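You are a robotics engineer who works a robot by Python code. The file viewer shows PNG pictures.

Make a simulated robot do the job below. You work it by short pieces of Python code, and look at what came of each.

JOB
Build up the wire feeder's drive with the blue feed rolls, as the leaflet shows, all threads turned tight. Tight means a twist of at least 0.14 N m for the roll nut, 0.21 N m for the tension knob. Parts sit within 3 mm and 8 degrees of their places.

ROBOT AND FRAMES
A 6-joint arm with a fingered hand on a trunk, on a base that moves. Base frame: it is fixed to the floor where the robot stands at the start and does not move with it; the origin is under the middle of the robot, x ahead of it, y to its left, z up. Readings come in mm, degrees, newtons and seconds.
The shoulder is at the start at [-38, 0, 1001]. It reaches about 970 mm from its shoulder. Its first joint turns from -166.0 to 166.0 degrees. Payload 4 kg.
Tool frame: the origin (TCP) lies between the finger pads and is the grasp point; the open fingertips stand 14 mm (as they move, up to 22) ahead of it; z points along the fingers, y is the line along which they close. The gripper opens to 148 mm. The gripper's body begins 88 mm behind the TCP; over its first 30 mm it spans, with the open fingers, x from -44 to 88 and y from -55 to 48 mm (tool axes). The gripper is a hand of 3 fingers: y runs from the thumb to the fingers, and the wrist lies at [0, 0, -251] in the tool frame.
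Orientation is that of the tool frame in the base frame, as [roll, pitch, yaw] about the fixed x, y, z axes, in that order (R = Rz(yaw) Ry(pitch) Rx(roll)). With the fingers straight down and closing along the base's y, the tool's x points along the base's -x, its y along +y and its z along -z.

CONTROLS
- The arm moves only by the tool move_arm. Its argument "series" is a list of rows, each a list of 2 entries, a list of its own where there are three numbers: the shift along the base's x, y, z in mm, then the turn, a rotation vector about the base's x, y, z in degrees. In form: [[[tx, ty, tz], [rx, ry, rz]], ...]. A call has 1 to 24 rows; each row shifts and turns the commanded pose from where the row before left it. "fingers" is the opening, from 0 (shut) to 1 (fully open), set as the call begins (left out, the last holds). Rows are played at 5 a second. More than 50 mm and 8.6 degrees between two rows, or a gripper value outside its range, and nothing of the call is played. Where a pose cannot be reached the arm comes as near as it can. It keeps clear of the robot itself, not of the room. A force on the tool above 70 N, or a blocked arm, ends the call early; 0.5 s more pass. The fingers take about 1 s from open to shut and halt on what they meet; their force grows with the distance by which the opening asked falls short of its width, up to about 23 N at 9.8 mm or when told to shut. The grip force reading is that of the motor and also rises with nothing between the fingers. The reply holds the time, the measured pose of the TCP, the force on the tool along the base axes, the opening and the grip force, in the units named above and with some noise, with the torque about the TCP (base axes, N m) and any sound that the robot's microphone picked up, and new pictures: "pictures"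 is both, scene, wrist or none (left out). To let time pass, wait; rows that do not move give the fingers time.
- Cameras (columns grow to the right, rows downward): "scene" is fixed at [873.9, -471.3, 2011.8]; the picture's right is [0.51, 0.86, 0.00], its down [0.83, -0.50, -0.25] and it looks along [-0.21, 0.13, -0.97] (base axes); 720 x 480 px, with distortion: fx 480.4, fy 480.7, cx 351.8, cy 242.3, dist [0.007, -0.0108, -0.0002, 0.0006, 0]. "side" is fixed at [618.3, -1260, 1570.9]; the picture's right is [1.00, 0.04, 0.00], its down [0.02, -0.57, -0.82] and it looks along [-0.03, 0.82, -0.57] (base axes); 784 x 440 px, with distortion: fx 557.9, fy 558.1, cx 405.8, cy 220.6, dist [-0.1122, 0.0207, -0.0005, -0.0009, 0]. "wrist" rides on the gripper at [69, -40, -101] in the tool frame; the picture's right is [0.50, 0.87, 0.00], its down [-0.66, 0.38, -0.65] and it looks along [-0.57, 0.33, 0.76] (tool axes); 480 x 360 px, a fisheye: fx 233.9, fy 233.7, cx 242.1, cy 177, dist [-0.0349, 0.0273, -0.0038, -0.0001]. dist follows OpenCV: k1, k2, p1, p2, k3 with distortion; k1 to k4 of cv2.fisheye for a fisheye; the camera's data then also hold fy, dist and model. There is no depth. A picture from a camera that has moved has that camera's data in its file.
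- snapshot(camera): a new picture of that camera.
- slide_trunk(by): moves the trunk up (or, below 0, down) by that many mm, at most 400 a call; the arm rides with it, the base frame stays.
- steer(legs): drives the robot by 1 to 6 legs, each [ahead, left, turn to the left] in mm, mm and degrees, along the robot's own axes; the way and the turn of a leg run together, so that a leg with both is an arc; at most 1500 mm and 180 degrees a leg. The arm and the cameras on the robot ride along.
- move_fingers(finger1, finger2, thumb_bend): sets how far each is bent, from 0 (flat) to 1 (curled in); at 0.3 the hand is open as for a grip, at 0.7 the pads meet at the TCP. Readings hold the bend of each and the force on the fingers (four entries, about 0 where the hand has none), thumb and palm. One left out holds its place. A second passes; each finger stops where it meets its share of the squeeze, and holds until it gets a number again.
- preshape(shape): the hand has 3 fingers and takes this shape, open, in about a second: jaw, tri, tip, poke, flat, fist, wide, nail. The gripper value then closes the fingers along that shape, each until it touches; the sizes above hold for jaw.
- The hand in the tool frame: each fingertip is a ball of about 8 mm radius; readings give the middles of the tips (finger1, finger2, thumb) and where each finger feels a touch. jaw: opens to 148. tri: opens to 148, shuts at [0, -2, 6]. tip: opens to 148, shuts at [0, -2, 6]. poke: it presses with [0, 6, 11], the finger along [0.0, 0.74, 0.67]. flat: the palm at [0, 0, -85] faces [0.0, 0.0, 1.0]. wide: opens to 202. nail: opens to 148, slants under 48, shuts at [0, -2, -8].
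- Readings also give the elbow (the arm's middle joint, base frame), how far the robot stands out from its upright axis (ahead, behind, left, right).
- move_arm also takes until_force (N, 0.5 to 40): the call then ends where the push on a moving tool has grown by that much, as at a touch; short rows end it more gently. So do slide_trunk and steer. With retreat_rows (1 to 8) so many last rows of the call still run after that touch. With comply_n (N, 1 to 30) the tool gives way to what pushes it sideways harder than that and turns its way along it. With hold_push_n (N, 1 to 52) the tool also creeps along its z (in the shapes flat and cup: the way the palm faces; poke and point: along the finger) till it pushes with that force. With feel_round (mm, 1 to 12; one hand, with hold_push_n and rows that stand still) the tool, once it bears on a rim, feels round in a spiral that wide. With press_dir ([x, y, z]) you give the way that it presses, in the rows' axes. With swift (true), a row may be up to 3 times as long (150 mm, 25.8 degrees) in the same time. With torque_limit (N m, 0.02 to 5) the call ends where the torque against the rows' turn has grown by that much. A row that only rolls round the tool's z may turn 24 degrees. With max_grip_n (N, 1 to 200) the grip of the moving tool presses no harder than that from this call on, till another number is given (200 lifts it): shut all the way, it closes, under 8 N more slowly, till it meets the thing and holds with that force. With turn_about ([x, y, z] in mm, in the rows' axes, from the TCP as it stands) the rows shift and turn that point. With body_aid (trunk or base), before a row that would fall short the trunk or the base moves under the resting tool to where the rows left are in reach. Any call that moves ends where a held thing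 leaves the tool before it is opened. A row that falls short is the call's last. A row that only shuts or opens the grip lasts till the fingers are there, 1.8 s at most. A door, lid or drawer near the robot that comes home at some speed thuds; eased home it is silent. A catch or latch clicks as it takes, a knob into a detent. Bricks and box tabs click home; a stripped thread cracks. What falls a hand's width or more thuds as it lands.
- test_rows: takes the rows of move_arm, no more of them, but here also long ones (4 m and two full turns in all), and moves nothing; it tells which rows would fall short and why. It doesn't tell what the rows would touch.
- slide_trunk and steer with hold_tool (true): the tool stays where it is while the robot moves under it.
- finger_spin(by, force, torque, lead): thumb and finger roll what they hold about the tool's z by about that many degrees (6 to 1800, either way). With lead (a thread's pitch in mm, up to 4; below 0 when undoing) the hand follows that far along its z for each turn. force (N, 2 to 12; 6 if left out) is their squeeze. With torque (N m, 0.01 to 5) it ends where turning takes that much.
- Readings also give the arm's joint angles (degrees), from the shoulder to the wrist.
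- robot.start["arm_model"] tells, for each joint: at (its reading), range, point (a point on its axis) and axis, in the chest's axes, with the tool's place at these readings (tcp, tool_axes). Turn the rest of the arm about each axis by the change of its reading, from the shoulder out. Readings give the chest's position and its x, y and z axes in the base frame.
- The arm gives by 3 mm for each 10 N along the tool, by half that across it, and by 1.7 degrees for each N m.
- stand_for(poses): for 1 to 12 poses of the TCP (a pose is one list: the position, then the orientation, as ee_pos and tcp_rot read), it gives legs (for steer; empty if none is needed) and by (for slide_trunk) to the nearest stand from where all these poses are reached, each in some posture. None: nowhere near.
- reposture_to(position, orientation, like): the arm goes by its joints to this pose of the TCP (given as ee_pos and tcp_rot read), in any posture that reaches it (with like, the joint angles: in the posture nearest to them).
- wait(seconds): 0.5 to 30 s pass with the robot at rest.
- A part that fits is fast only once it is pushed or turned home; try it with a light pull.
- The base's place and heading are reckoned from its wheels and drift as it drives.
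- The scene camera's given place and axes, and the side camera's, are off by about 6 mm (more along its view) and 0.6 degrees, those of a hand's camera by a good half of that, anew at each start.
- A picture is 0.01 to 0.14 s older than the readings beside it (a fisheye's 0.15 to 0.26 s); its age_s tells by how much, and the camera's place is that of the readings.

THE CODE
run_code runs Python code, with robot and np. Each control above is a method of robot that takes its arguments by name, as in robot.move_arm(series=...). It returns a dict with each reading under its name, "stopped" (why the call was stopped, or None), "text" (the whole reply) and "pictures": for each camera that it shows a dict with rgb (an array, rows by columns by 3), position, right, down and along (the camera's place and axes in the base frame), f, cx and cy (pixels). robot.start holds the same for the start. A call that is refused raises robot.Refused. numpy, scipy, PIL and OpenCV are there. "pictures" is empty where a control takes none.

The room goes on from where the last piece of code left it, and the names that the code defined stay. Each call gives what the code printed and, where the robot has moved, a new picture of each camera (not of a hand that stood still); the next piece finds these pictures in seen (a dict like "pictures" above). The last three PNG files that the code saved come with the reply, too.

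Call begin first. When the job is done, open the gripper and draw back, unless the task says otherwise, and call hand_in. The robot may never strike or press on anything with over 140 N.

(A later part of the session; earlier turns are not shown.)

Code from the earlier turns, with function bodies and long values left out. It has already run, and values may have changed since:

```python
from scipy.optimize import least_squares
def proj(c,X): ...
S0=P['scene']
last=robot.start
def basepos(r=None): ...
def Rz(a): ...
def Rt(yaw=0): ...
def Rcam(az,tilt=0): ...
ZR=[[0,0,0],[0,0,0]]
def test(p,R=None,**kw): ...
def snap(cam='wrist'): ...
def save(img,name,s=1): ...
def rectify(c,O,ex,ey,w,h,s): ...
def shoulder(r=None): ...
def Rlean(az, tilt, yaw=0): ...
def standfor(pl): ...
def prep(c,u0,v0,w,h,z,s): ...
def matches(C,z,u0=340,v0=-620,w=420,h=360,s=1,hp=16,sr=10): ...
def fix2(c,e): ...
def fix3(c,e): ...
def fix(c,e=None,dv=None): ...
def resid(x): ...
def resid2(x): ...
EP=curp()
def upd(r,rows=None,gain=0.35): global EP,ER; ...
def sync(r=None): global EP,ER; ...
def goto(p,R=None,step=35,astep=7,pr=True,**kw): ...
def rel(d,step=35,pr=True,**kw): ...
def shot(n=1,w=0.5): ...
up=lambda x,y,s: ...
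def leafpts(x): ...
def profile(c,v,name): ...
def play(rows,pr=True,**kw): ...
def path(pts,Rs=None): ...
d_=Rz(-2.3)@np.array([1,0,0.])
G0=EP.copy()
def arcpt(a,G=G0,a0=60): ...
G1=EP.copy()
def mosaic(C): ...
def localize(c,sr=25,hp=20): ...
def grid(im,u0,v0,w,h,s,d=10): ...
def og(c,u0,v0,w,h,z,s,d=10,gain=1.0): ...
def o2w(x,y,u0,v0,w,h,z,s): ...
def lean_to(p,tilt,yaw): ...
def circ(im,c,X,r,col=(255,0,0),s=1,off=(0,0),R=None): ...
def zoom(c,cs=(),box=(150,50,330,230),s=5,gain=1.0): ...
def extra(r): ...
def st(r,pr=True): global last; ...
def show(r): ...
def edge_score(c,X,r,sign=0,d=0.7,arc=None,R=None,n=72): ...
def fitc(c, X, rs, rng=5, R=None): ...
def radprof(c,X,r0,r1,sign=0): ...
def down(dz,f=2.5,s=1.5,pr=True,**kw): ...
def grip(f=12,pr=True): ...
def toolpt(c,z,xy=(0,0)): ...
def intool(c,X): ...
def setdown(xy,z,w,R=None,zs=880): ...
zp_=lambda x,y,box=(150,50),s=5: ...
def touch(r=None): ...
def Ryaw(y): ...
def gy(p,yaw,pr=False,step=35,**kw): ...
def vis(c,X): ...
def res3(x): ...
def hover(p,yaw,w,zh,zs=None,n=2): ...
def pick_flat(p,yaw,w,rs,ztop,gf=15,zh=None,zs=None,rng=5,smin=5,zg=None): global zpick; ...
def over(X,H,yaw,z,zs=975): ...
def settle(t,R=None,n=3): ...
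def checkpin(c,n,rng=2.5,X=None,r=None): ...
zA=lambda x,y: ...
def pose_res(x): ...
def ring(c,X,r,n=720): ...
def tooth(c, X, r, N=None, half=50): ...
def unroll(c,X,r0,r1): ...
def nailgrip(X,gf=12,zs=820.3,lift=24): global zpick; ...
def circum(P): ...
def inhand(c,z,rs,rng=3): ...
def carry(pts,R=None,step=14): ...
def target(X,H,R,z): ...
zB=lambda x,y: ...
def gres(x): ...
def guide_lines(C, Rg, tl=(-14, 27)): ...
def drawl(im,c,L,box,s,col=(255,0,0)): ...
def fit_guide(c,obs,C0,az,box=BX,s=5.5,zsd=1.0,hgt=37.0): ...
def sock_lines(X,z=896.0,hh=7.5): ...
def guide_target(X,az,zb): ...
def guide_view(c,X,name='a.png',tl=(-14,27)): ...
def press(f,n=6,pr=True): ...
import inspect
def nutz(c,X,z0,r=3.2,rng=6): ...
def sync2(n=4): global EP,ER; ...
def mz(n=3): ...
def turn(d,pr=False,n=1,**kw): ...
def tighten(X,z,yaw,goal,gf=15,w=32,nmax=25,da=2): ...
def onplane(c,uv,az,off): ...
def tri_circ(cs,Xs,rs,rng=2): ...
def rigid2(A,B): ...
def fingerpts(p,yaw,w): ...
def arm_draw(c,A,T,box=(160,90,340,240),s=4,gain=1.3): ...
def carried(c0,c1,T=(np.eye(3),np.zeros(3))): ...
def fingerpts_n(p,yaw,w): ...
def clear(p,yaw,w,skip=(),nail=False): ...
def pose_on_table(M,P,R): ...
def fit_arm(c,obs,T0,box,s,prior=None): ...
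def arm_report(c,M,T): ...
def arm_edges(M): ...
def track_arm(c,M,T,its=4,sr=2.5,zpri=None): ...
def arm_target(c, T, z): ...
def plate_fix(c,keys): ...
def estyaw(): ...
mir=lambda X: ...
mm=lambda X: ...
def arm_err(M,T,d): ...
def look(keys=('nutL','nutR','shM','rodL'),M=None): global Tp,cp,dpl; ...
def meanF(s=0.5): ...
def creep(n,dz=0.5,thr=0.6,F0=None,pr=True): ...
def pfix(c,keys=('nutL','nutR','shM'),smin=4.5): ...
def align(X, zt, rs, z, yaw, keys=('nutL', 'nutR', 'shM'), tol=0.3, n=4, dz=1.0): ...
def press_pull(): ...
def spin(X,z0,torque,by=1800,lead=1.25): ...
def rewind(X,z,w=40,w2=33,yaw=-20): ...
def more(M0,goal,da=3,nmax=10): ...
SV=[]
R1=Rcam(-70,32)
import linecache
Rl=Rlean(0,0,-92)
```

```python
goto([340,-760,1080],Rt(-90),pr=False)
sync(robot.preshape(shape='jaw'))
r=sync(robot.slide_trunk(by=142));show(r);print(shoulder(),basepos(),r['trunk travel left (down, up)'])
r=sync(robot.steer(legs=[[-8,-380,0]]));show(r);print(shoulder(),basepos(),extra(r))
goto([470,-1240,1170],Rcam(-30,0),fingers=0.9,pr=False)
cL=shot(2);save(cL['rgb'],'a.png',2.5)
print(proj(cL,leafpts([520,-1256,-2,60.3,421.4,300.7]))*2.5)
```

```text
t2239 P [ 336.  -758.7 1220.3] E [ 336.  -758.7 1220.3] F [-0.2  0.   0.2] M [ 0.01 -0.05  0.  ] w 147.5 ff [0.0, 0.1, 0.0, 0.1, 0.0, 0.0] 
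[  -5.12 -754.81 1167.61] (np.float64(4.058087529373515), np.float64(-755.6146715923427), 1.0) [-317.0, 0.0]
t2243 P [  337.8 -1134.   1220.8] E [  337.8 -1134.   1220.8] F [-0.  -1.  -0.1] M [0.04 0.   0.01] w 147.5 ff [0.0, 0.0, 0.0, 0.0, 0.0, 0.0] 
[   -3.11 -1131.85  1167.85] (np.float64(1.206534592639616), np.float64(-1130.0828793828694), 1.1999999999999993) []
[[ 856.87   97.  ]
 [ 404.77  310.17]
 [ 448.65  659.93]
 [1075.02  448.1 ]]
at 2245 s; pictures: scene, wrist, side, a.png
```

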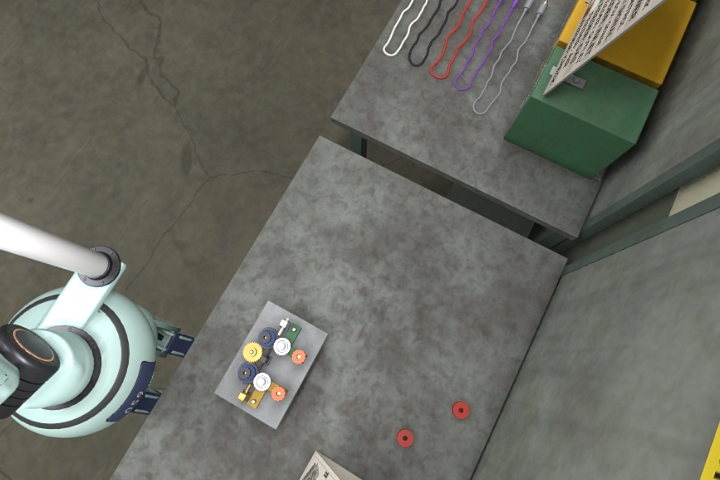

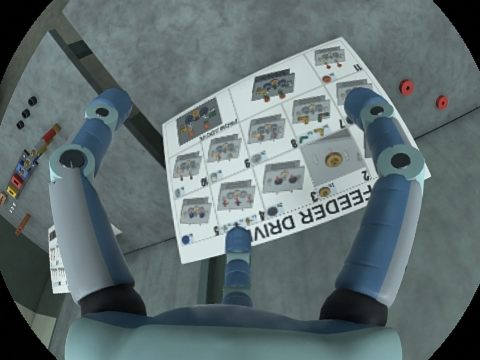

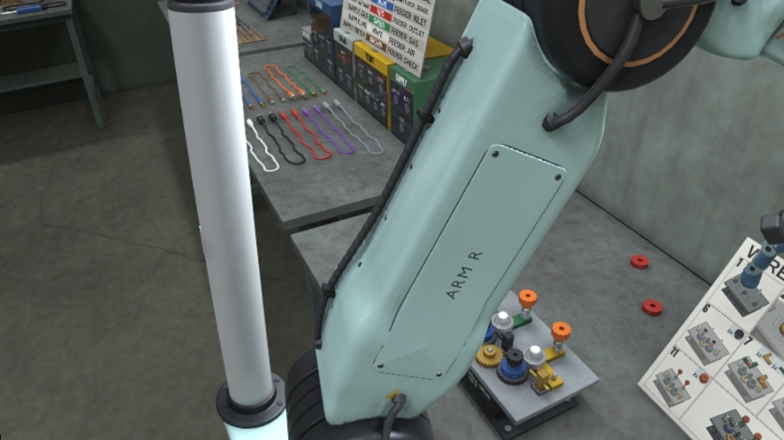

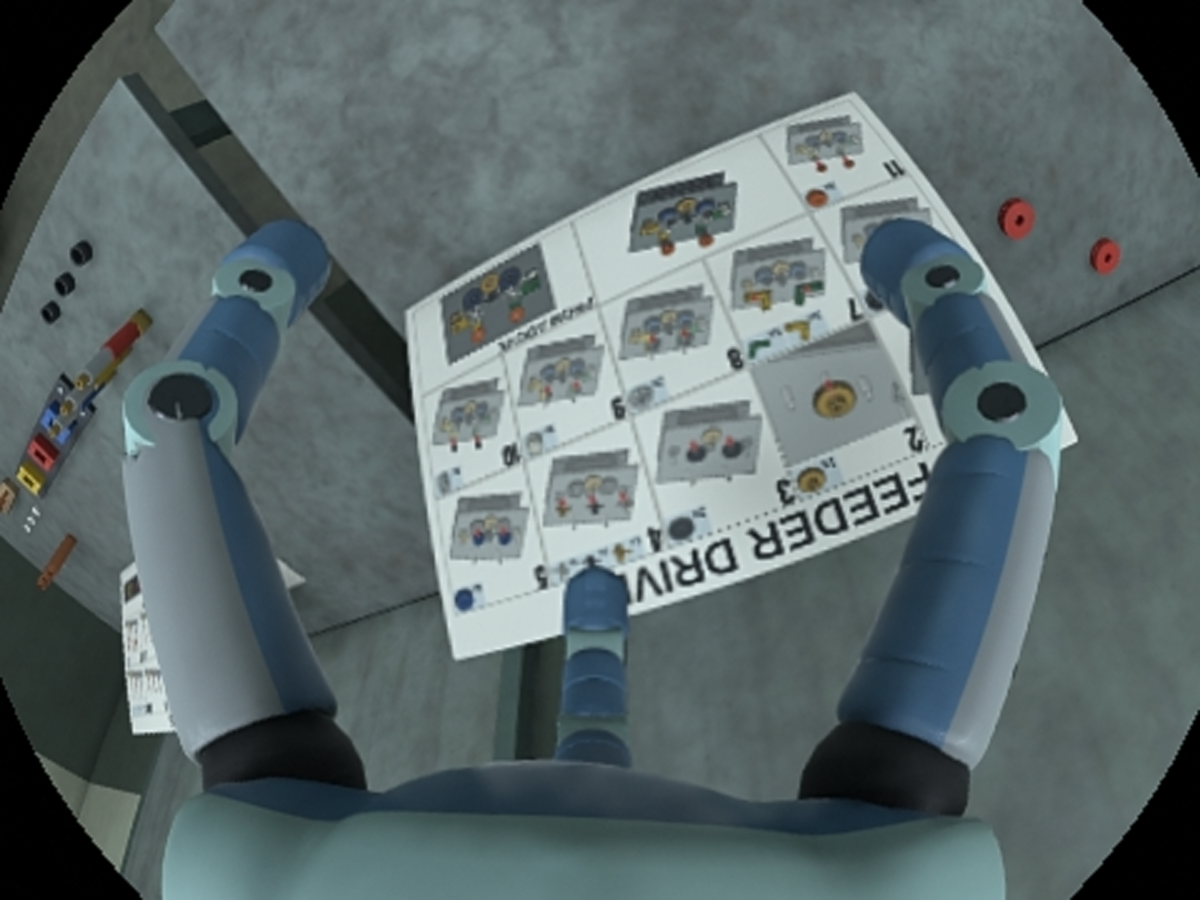

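```python
uv=(np.array([(855,92),(405,311),(456,660),(1077,441)])+.5)/2.5-.5
s_=least_squares(lambda x:(proj(cL,leafpts(np.r_[x,60.3,421.4,300.7]))-uv).ravel(),[520,-1256,-2.]);LP=np.r_[s_.x,60.3,421.4,300.7];print(LP,s_.fun.round(1))
P=leafpts(LP);TE=(P[2]+P[3])/2;print(TE)
goto([470,-1370,990],Rcam(0,10),fingers=1.0,step=25,pr=False,until_force=4)
cQ=shot(4)
ex=(P[1]-P[0])/421.4;ey=(P[3]-P[0])/300.7
im=rectify(cQ,P[0]+ex*240+ey*95,ex,-ey,180,95,6)
top=og(SV[2],345,-923,240,170,905,3.35,gain=1.1)
save(np.hstack([im[:570],top[:570]]) if top.shape[0]>=570 else im,'a.png');save(top,'b.png')
goto([470,-1260,1150],Rt(-90),step=25,pr=False,fingers=0.75)
```

```text
[  518.18 -1256.29    -1.06    60.3    421.4    300.7 ] [ 0.  -0.   0.5  0.6 -1.2  0.5  0.9  0.1]
[  667.14 -1259.06  1085.2 ]
at 2257 s; pictures: scene, wrist, side, a.png, b.png
```

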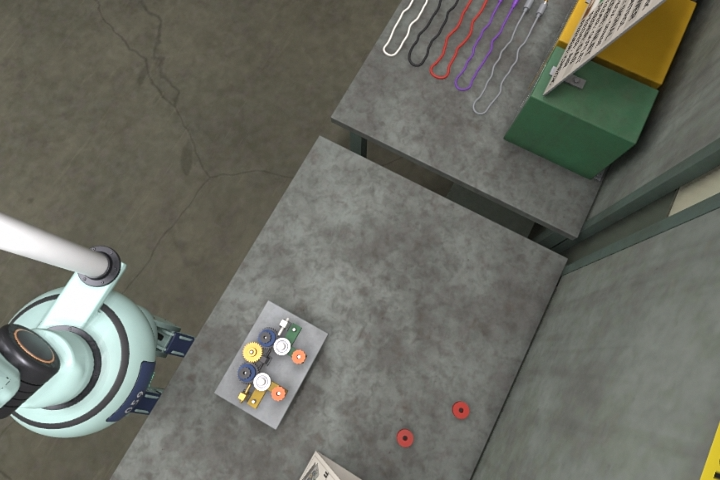

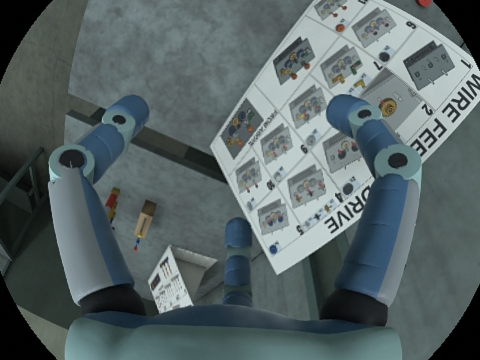

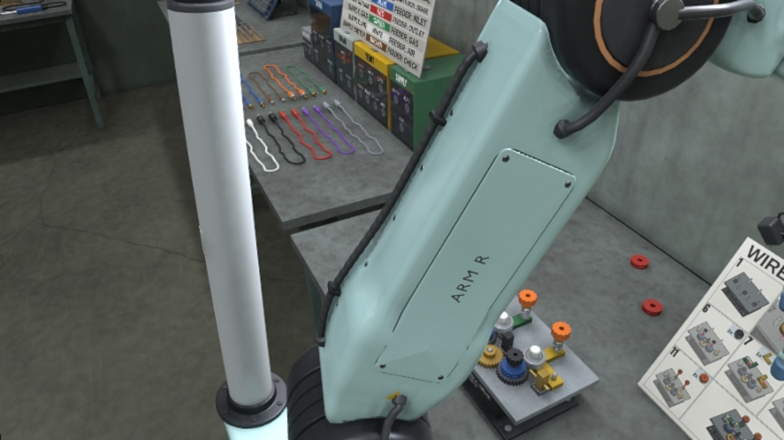

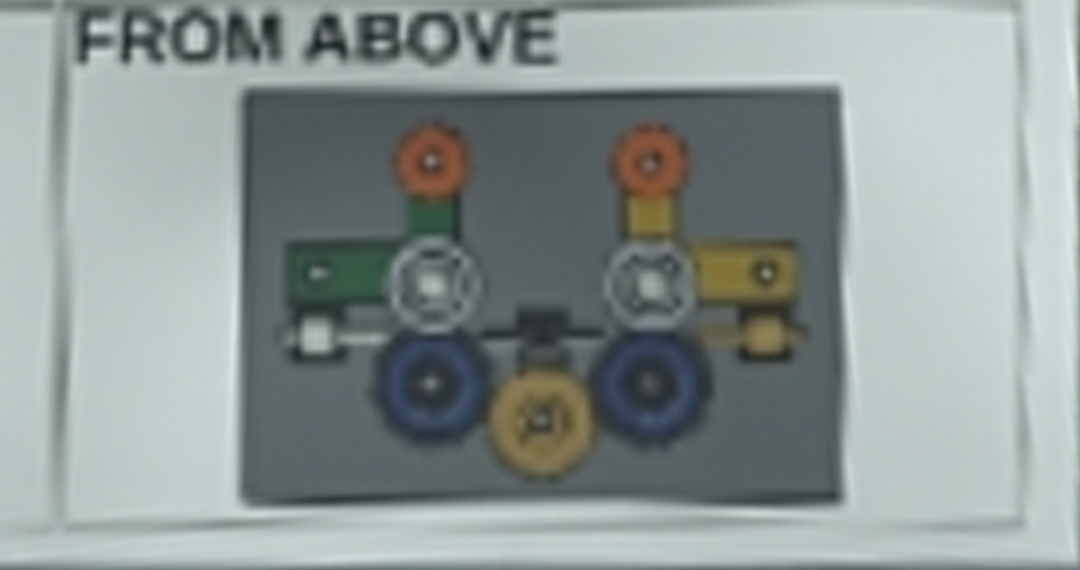

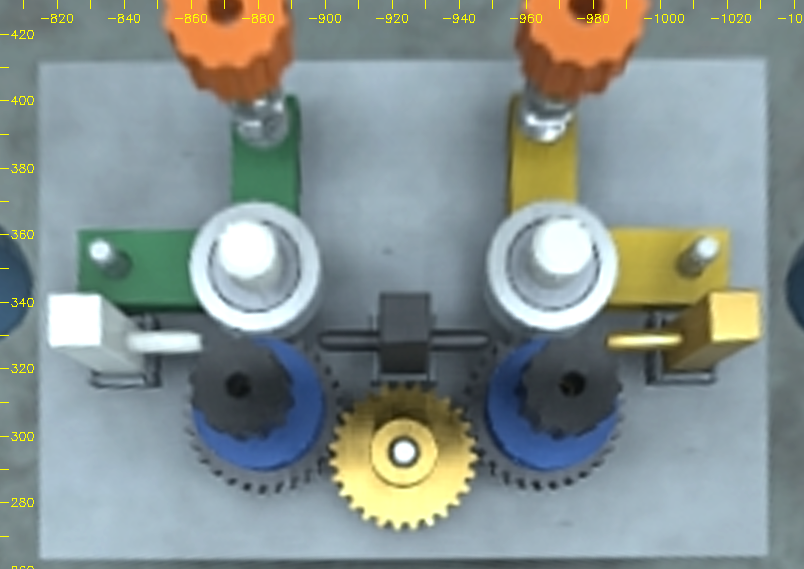

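```python
hd=LP[2];yl=-90+hd;RL=Rlean(0,0,yl);d_=Rz(hd)@np.array([1,0,0.])
Gp=TE-14*d_;Gp[2]=1065
print(test([Gp[0],Gp[1],1125],Rlean(0,2,yl))[:200])
goto([560,Gp[1],1150],Rlean(0,2,yl),step=25,pr=False,fingers=0.75)
r=goto([Gp[0],Gp[1],1125],Rlean(0,2,yl),step=20)
r=goto([Gp[0],Gp[1],1090],Rlean(0,1,yl),step=8,until_force=3)
r=goto(Gp,RL,step=6,until_force=3)
c=shot();save(c['rgb'],'a.png',2)
if not r['stopped']:
    r=play([ZR],fingers=0.0,max_grip_n=6);r=st(robot.wait(seconds=1));print(r['fingertips'],r['grip_force'],r['joint angles'],touch())
```

```text
every row is in reach
fingertips at the last pose, as now bent (base frame): [[1205.0, -689.0, 1118.0], [1258.0, -783.0, 1118.0], [1149.0, -783.0, 1115.0]]
t2260 P [  653.5 -1258.3  1124.1] E [  653.3 -1258.6  1124.7] F [ 0.4 -0.3  0. ] M [0.02 0.01 0.03] w 108.6 ff [0.0, 0.0, 0.0, 0.1, 0.0, 0.0] 
t2261 P [  654.8 -1259.2  1088.6] E [  653.7 -1258.9  1089.5] F [-0.5  0.9  0.2] M [0.01 0.02 0.03] w 108.6 ff [0.0, 0.1, 0.0, 0.0, 0.0, 0.0] 
t2263 P [  654.4 -1259.9  1064.5] E [  653.6 -1259.2  1064.8] F [ 0.8 -0.1  0.1] M [0.   0.   0.01] w 108.6 ff [0.0, 0.0, 0.1, 0.1, 0.1, 0.0] 
t2268 P [  654.3 -1259.8  1064.9] E [  653.8 -1259.4  1064.9] F [0.2 0.  0.2] M [0.01 0.08 0.03] w 6.4 ff [1.6, 1.8, 0.0, 0.0, 2.8, 0.0] 
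t2268 P [  654.  -1259.8  1064.9] E [  653.8 -1259.4  1064.9] F [ 0.1 -0.5  0.7] M [0.03 0.21 0.  ] w 8.1 ff [2.8, 3.5, 0.0, 0.1, 5.9, 0.0] 
[[7.1, 3.8, 5.9], [-4.9, 2.9, 6.1], [0.8, -17.6, 5.8]] 5.0 [12.4, 50.3, 0.0, 48.5, 1.0, 77.6, -10.5] ['touch: [[25.4, 8.1, -20.4], [-24.8, 6.3, -20.6], [-0.3, -12.5, 9.1]]']
at 2269 s; pictures: scene, wrist, side, a.png
```

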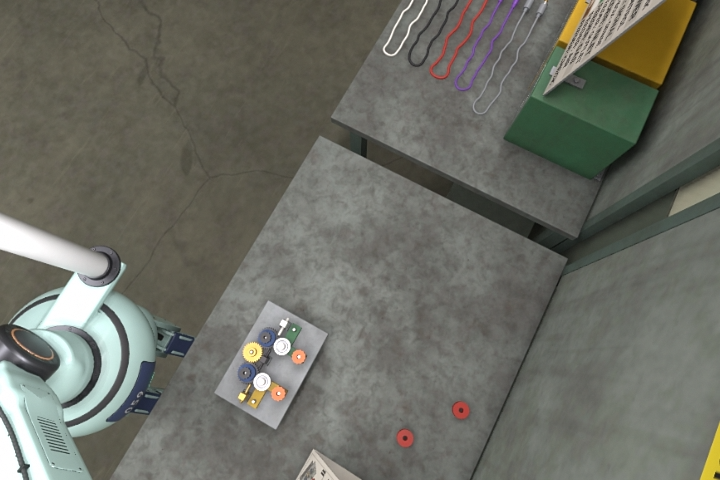

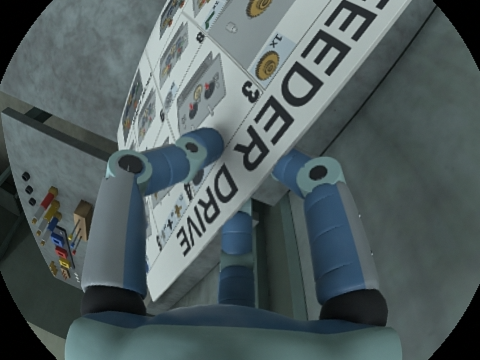

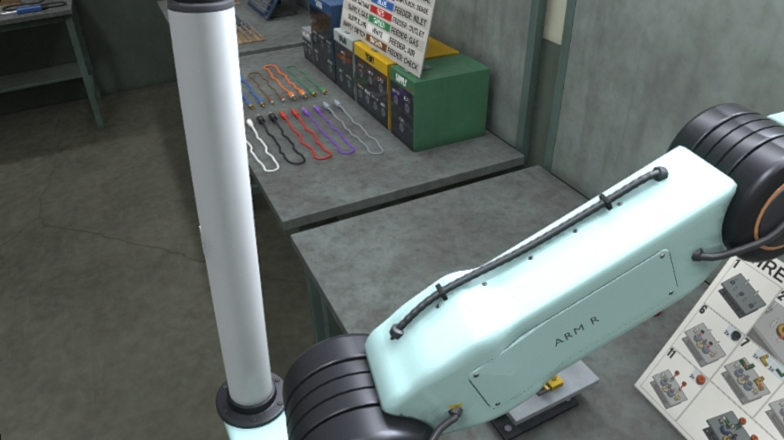

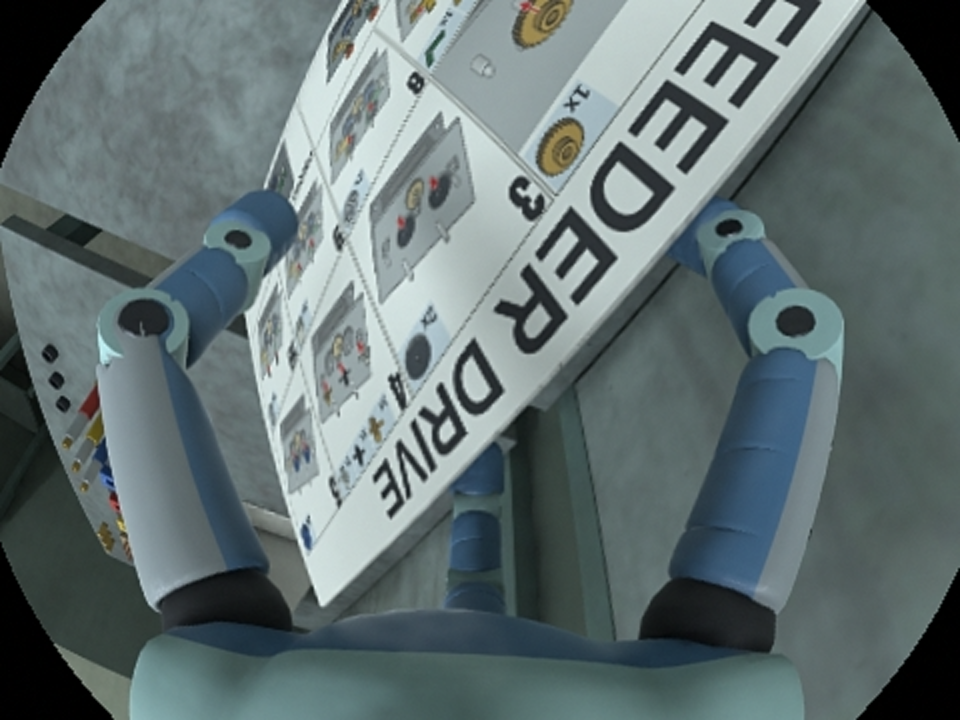

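```python
G2=EP.copy()
r=play(path([arcpt(a,G2) for a in np.arange(61,71,1.0)]),max_grip_n=10);print(r['fingertips'])
if not r['stopped']:
    r=play(path([arcpt(a,G2) for a in np.arange(71,83,1.0)]));print(r['fingertips'])
if not r['stopped']:
    r=play([ZR]*4,max_grip_n=200);print(r['fingertips'],r['grip_force'])
    r=rel([0,0,20],step=4);r=st(robot.wait(seconds=1.5));print(r['fingertips'],r['finger forces'],touch())
```

```text
t2271 P [  610.6 -1258.2  1084.8] E [  610.6 -1258.5  1085. ] F [ 0.1  0.4 -1.9] M [-0.02  0.03 -0.03] w 6.7 ff [0.1, 0.3, 0.1, 0.0, 4.8, 0.1] 
[[7.1, 2.4, 4.9], [-4.8, 2.1, 4.3], [0.4, -14.0, 4.6]]
t2274 P [  554.6 -1257.1  1099. ] E [  554.9 -1257.4  1098.9] F [-0.   1.2 -2.4] M [-0.02  0.02 -0.02] w 5.5 ff [0.1, 0.1, 0.0, 0.0, 6.4, 0.0] 
[[6.0, 2.5, 5.3], [-4.8, 2.1, 4.3], [-0.1, -12.6, 5.0]]
t2275 P [  554.8 -1257.   1098.8] E [  554.8 -1257.3  1098.9] F [-0.4 -0.1 -2.5] M [ 0.01  0.01 -0.03] w 5.1 ff [0.0, 0.0, 0.1, 0.1, 18.6, 0.1] 
[[6.0, 2.5, 5.3], [-4.1, 1.7, 5.3], [-0.1, -11.8, 5.4]] 22.9
t2276 P [  555.5 -1258.1  1118.8] E [  554.8 -1257.3  1118.9] F [-0.1 -0.3 -3.2] M [-0.02  0.02 -0.04] w 5.1 ff [0.0, 0.0, 0.0, 0.1, 18.7, 0.0] 
t2278 P [  555.6 -1258.   1118.4] E [  554.8 -1257.3  1118.9] F [-0.1  0.1 -2.7] M [0.   0.   0.01] w 5.1 ff [0.0, 0.0, 0.0, 0.1, 18.8, 0.0] 
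[[6.0, 2.5, 5.3], [-4.1, 1.7, 5.3], [-0.1, -11.8, 5.4]] [0.0, 0.0, 0.0, 0.1, 18.8, 0.0] ['touch: [-, -, [0.4, -6.9, 5.5]]']
at 2278 s; pictures: scene, wrist, side
```

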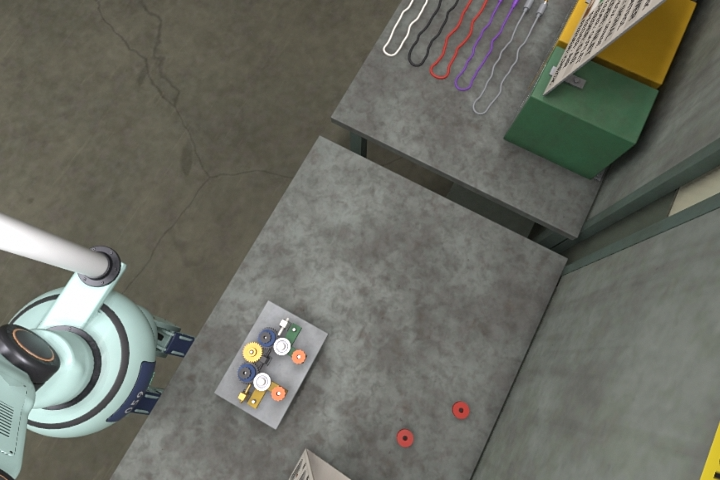

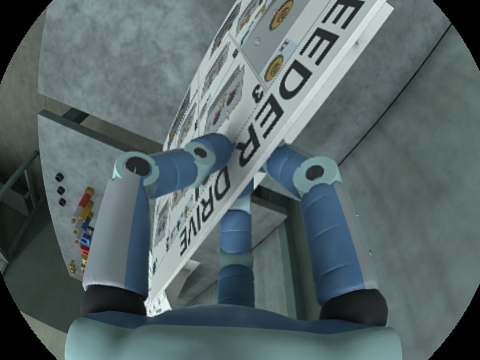

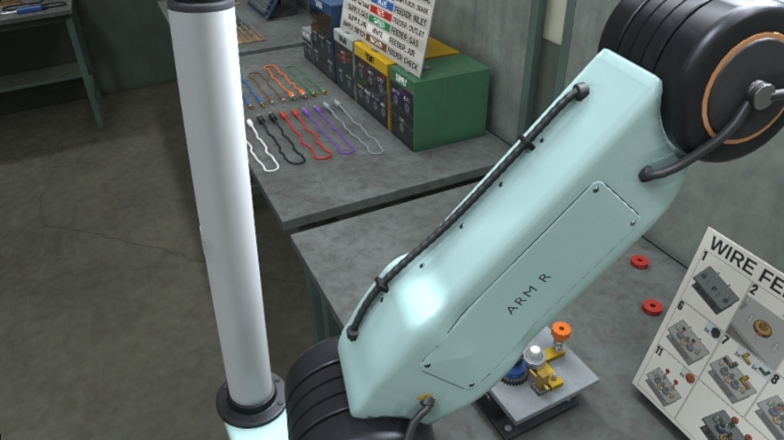

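```python
r=rel([5,0,70],step=10)
r=rel([0,150,0],step=10)
print(r['fingertips'],touch())
if not r['stopped']:
    r=sync(robot.steer(legs=[[3,240,0],[3,240,0]]));show(r);print(basepos(),r['fingertips'],extra(r))
    r=st(robot.wait(seconds=1.5))
```

```text
t2280 P [  559.2 -1257.3  1188.2] E [  559.6 -1257.3  1188.6] F [ 0.4 -0.3 -2.8] M [ 0.02 -0.03 -0.01] w 5.1 ff [0.1, 0.0, 0.1, 0.0, 18.7, 0.0] 
t2283 P [  561.1 -1105.7  1188.5] E [  560.1 -1106.7  1188.6] F [ 0.1  0.  -2.7] M [-0.02  0.05 -0.02] w 5.1 ff [0.0, 0.0, 0.0, 0.0, 18.7, 0.0] 
[[6.0, 2.5, 5.3], [-4.1, 1.7, 5.3], [-0.1, -11.8, 5.4]] ['touch: [-, -, [-0.4, -6.7, 4.7]]']
t2289 P [ 557.4 -618.4 1190.8] E [ 557.4 -618.4 1190.8] F [-0.3 -0.4 -2.4] M [-0.01  0.03  0.02] w 5.1 ff [0.0, 0.0, 0.0, 0.0, 18.7, 0.1] 
(np.float64(0.9895800946383094), np.float64(-647.7290642940429), 1.5) [[6.0, 2.5, 5.3], [-4.1, 1.7, 5.3], [-0.1, -11.8, 5.4]] []
t2290 P [ 557.3 -618.4 1190.8] E [ 557.4 -618.4 1190.8] F [ 0.  -0.  -2.7] M [-0.02 -0.02 -0.01] w 5.1 ff [0.1, 0.0, 0.0, 0.1, 18.8, 0.0]
at 2290 s; pictures: scene, wrist, side
```

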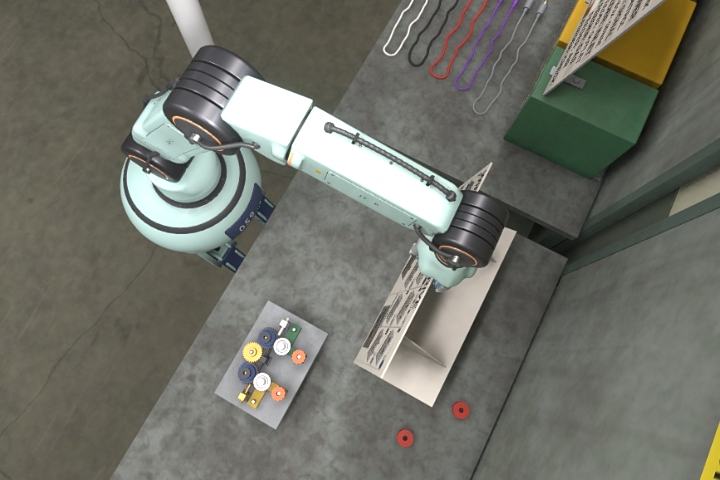

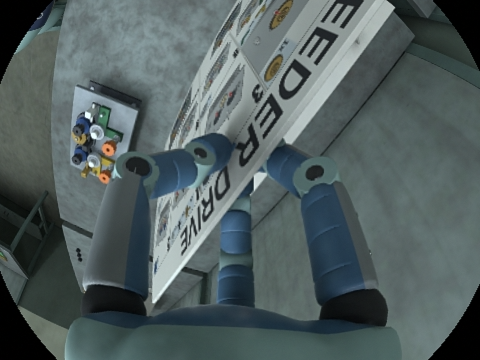

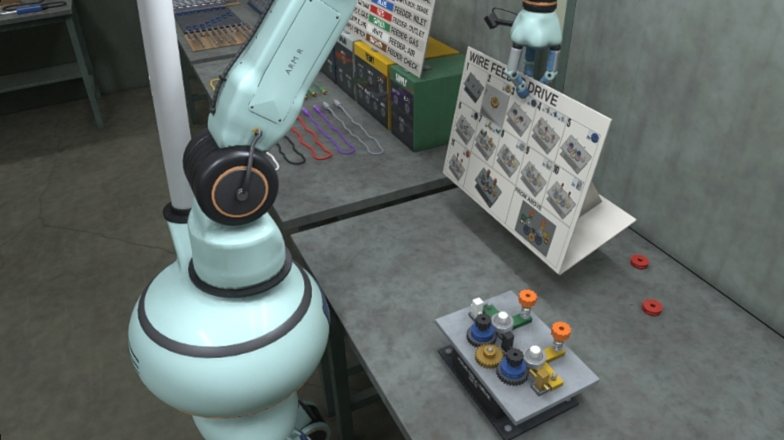

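```python
r=robot.wait(seconds=0.5); st(r)
print(EP, basepos() if callable(basepos) else basepos)
print(d_)
```

```text
t2291 P [ 557.3 -618.5 1190.8] E [ 557.4 -618.4 1190.8] F [-0.4 -0.  -2.6] M [-0.01  0.05  0.03] w 5.1 ff [0.1, 0.0, 0.1, 0.1, 18.6, 0.1] 
[ 557.39 -618.36 1190.8 ] (np.float64(0.9541710148902472), np.float64(-647.5921475417026), 1.5)
[ 1.   -0.02  0.  ]
at 2291 s; pictures: scene, wrist, side
```

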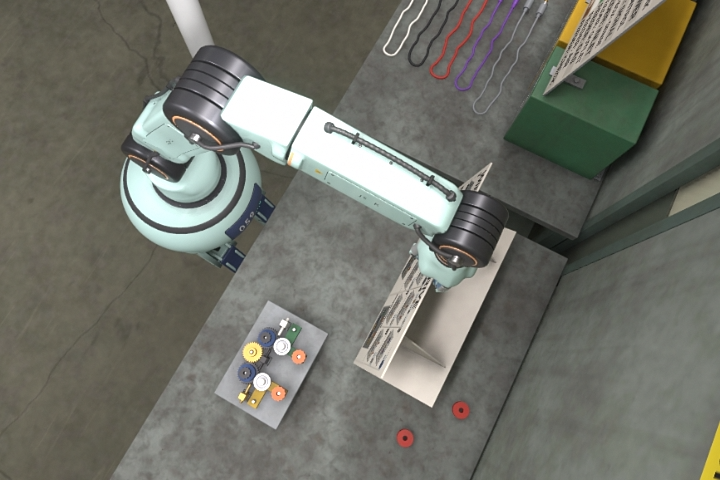

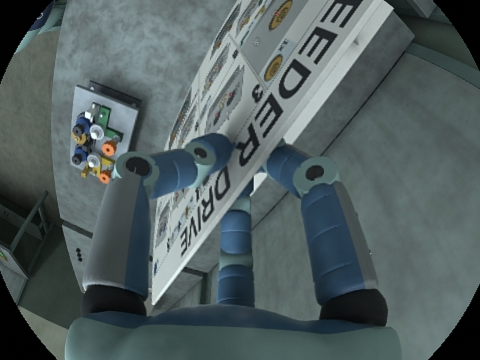

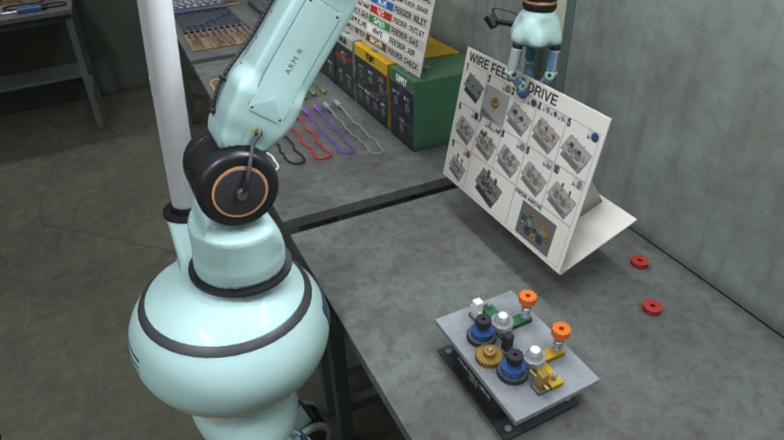

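```python
goto([554,-608,1180],Rlean(0,0,-89),step=6,astep=0.6)
st(robot.wait(seconds=1))
d_=Rz(1)@np.array([1,0,0.])
goto([554,-608,1106],None,step=8)
st(robot.wait(seconds=1))
r=play([[[0,0,-1],[0,0,0]]]*12,until_force=3); st(robot.wait(seconds=1)); G1=EP.copy(); print(G1)
```

```text
t2292 P [ 553.5 -607.7 1177.9] E [ 554. -608. 1180.] F [ 0.7  0.4 -3.2] M [-0.    0.04 -0.03] w 5.1 ff [0.0, 0.0, 0.0, 0.0, 18.8, 0.1] 
t2293 P [ 553.8 -608.  1178. ] E [ 554. -608. 1180.] F [ 0.2  0.  -2.6] M [-0.02  0.01 -0.01] w 5.1 ff [0.0, 0.1, 0.0, 0.1, 18.7, 0.0] 
t2295 P [ 553.9 -609.5 1105.6] E [ 554.  -608.5 1105.9] F [-0.1  0.2 -2.4] M [-0.    0.01  0.04] w 5.1 ff [0.1, 0.0, 0.0, 0.0, 18.9, 0.0] 
t2296 P [ 554.1 -609.3 1105.9] E [ 554.  -608.5 1105.9] F [-0.2 -0.1 -2.7] M [ 0.    0.   -0.03] w 5.1 ff [0.1, 0.0, 0.0, 0.1, 18.7, 0.0] 
t2299 P [ 554.4 -607.4 1096.6] E [ 554.  -608.5 1096.6] F [ 0.1 -0.8 -1.2] M [0.04 0.   0.01] w 5.1 ff [0.0, 0.0, 0.1, 0.0, 18.9, 0.0] ["stopped in row 10: the force on the tool changed by as much as was asked; the commanded pose now lies on the row's line, as far along as the tool got"]
t2300 P [ 554.4 -607.4 1096.6] E [ 554.  -608.5 1096.6] F [-0.2  0.3 -2.4] M [ 0.02  0.03 -0.04] w 5.1 ff [0.1, 0.1, 0.0, 0.0, 18.9, 0.0] 
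[ 553.97 -608.51 1096.6 ]
at 2300 s; pictures: scene, wrist, side
```

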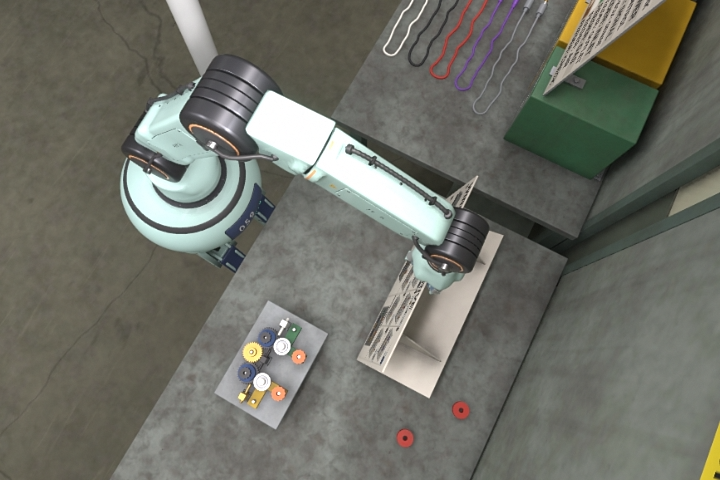

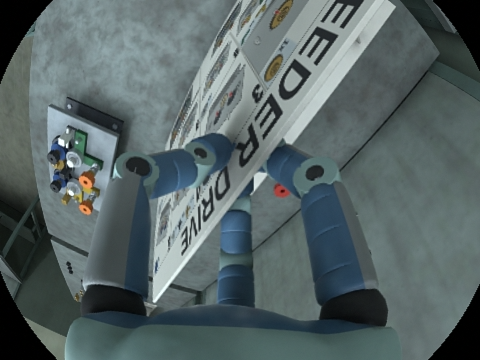

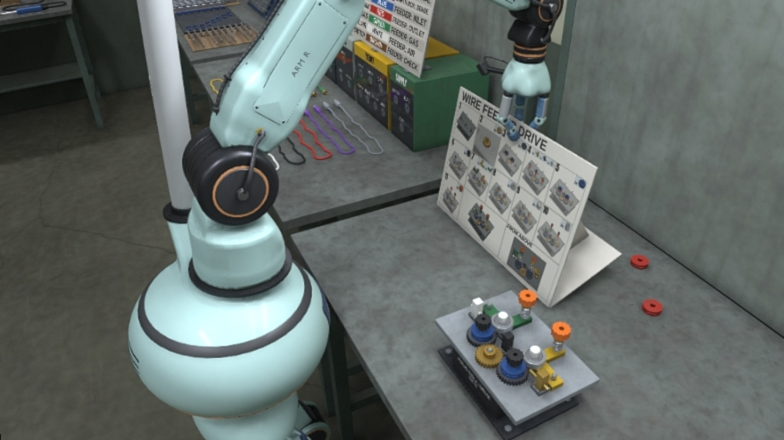

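```python
r=play([[[0,0,-0.5],[0,0,0]]]*2); st(robot.wait(seconds=1)); G1=EP.copy(); print(G1)
play(path([arcpt(a,G1,82) for a in np.arange(81,70,-1.0)]),max_grip_n=8); st(robot.wait(seconds=0.5))
```

```text
t2300 P [ 554.3 -607.6 1096.4] E [ 554.1 -608.2 1095.9] F [ 0.1  0.5 -0.7] M [0.03 0.02 0.  ] w 5.1 ff [0.1, 0.0, 0.1, 0.0, 19.1, 0.0] 
t2301 P [ 554.3 -607.6 1096.4] E [ 554.1 -608.2 1095.9] F [ 0.6 -0.2 -0.4] M [ 0.01  0.03 -0.01] w 5.1 ff [0.0, 0.1, 0.0, 0.0, 19.1, 0.0] 
[ 554.09 -608.2  1095.88]
t2304 P [ 603.8 -607.7 1083.5] E [ 604.7 -607.4 1083.6] F [-0.7 -0.6  0.2] M [0.01 0.12 0.08] w 4.7 ff [0.1, 2.4, 0.0, 0.0, 7.7, 0.0] 
t2304 P [ 603.9 -607.4 1083.6] E [ 604.7 -607.4 1083.6] F [ 0.1 -0.8 -0.4] M [0.02 0.14 0.06] w 4.7 ff [0.2, 2.4, 0.0, 0.1, 7.6, 0.0]
at 2304 s; pictures: scene, wrist, side
```

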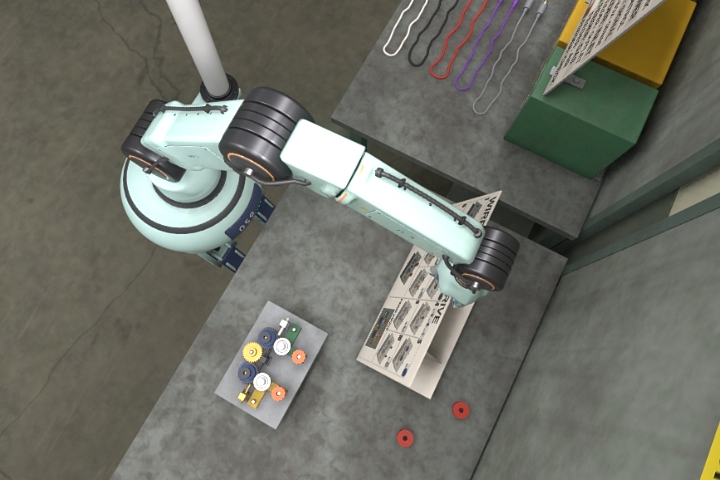

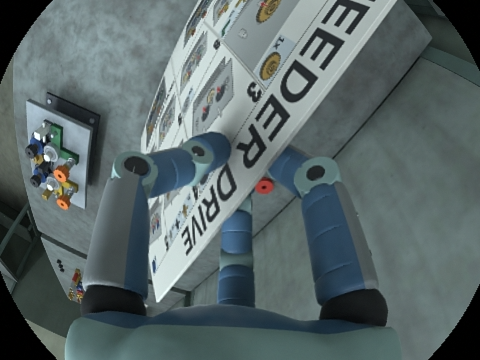

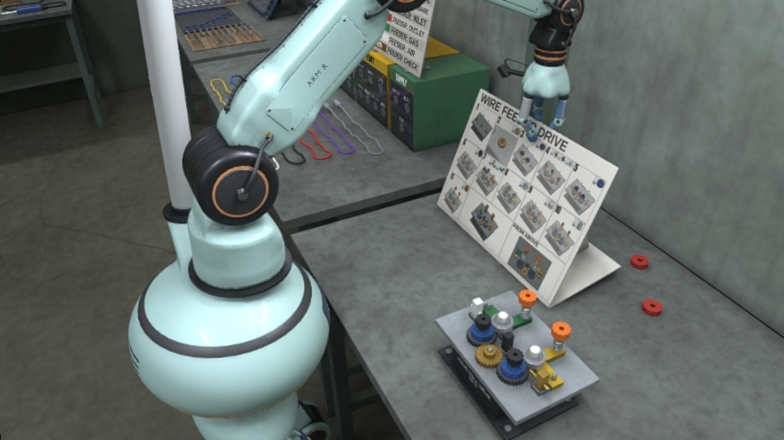

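```python
play(path([arcpt(a,G1,82) for a in np.arange(70,60.4,-0.5)]),max_grip_n=5); st(robot.wait(seconds=1))
```

```text
t2309 P [ 649.8 -605.3 1065.6] E [ 649.8 -605.3 1065.6] F [-2.3 -0.3  3.5] M [0.02 0.35 0.01] w 6.4 ff [3.0, 5.7, 0.1, 0.0, 12.4, 0.1] 
t2310 P [ 649.9 -605.4 1065.6] E [ 649.8 -605.3 1065.6] F [-1.6 -0.2  3.4] M [0.03 0.33 0.04] w 6.4 ff [3.1, 5.6, 0.1, 0.0, 12.4, 0.0]
at 2310 s; pictures: scene, wrist, side
```

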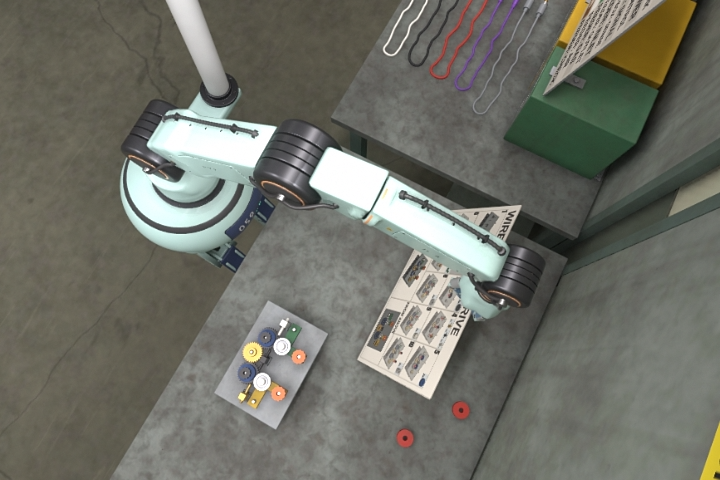

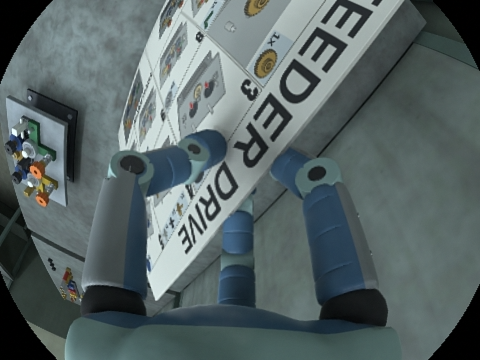

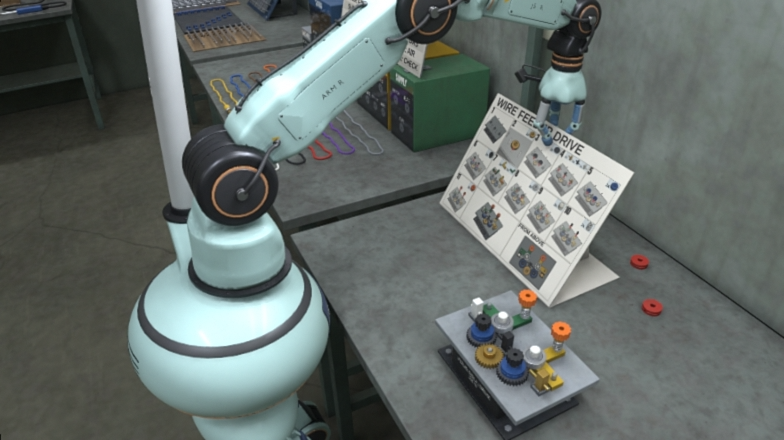

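```python
play([ZR]*2,fingers=0.7,max_grip_n=200); st(robot.wait(seconds=1))
rel([8,0,45],step=10)
st(robot.wait(seconds=0.5))
```

```text
t2312 P [ 649.4 -605.5 1065.9] E [ 649.6 -605.4 1065.7] F [ 0.3  0.1 -0. ] M [-0.01 -0.    0.  ] w 103.0 ff [0.1, 0.0, 0.0, 0.0, 0.0, 0.0] 
t2313 P [ 649.4 -605.5 1065.9] E [ 649.6 -605.4 1065.7] F [ 0.1 -0.2  0.1] M [ 0.03 -0.03  0.01] w 103.0 ff [0.1, 0.0, 0.0, 0.1, 0.0, 0.1] 
t2314 P [ 659.2 -607.7 1107.7] E [ 659.2 -607.7 1107.7] F [-1.2  0.2 -0.2] M [-0.03  0.02  0.02] w 103.0 ff [0.0, 0.0, 0.0, 0.1, 0.1, 0.1] 
t2315 P [ 659.3 -607.7 1107.6] E [ 659.2 -607.7 1107.7] F [-0.2  0.1  0. ] M [-0.03 -0.01  0.01] w 103.0 ff [0.1, 0.0, 0.1, 0.0, 0.0, 0.1]
at 2315 s; pictures: scene, wrist, side
```

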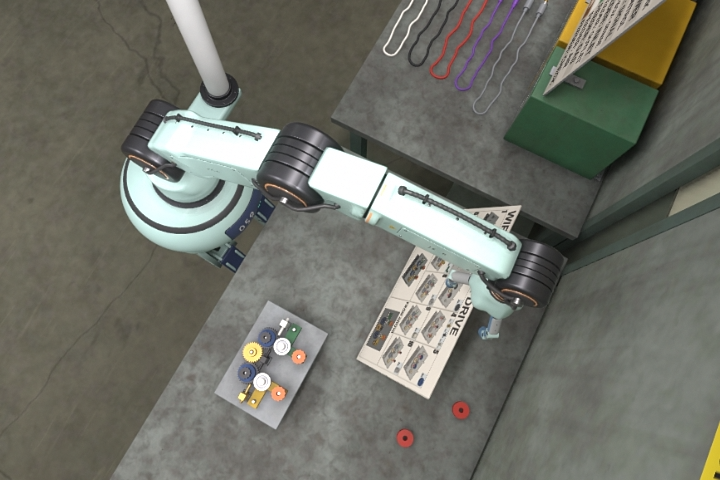

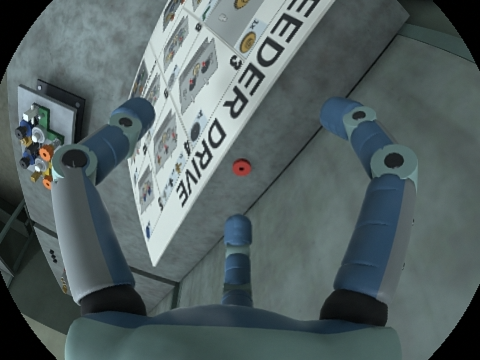

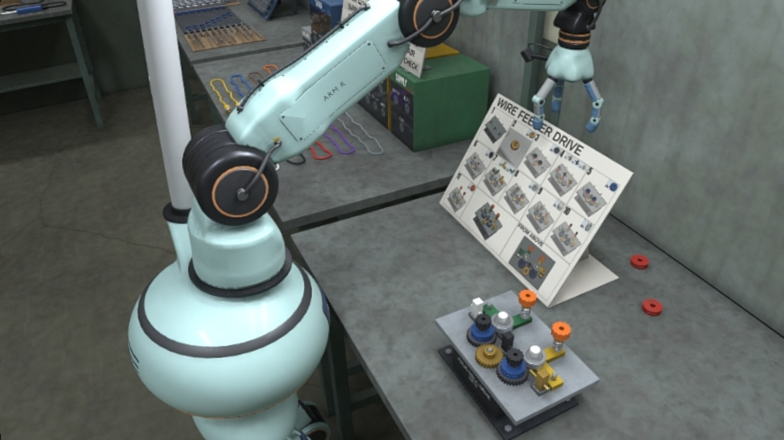

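```python
goto([652,-608,1130],None,step=10)
goto([560,-612,1170],None,step=20)
goto([480,-620,1180],None,step=25)
goto([330,-640,1180],None,step=25,fingers=1.0)
st(robot.wait(seconds=1))
c=snap('scene')
from PIL import Image
A=S0['rgb'];B=c['rgb']
Image.fromarray(np.hstack([A,B])).save('/tmp/cmp.png')
D=np.abs(A.astype(int)-B.astype(int)).max(2).clip(0,255).astype(np.uint8)
Image.fromarray(np.dstack([A.mean(2),B.mean(2),B.mean(2)]).astype(np.uint8)).resize((1440,960)).save('/tmp/cmp2.png')
```

```text
t2316 P [ 652.  -606.8 1129.1] E [ 652.  -607.6 1129.7] F [-0.1 -0.8  0.9] M [-0.01 -0.02 -0.01] w 103.0 ff [0.1, 0.0, 0.0, 0.0, 0.0, 0.0] 
t2318 P [ 561.2 -610.9 1169.7] E [ 560.4 -611.6 1169.9] F [-0.9 -0.1  0.5] M [ 0.   -0.01 -0.03] w 103.0 ff [0.1, 0.0, 0.0, 0.1, 0.0, 0.1] 
t2319 P [ 479.8 -619.7 1180.6] E [ 479.9 -619.9 1180.2] F [ 0.2 -0.9  0.1] M [-0.02  0.01 -0.04] w 103.0 ff [0.0, 0.0, 0.0, 0.1, 0.1, 0.0] 
t2320 P [ 330.4 -639.7 1180.6] E [ 330.2 -639.9 1180.2] F [-0.3 -0.4 -0.7] M [-0.    0.01 -0.01] w 146.1 ff [0.0, 0.0, 0.0, 0.0, 0.0, 0.0] 
t2322 P [ 330.4 -639.7 1180.7] E [ 330.2 -639.9 1180.2] F [-0.  -0.2 -0.2] M [0. 0. 0.] w 146.1 ff [0.0, 0.0, 0.0, 0.1, 0.0, 0.0]
at 2321 s; pictures: scene, wrist, side, cmp.png, cmp2.png
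```

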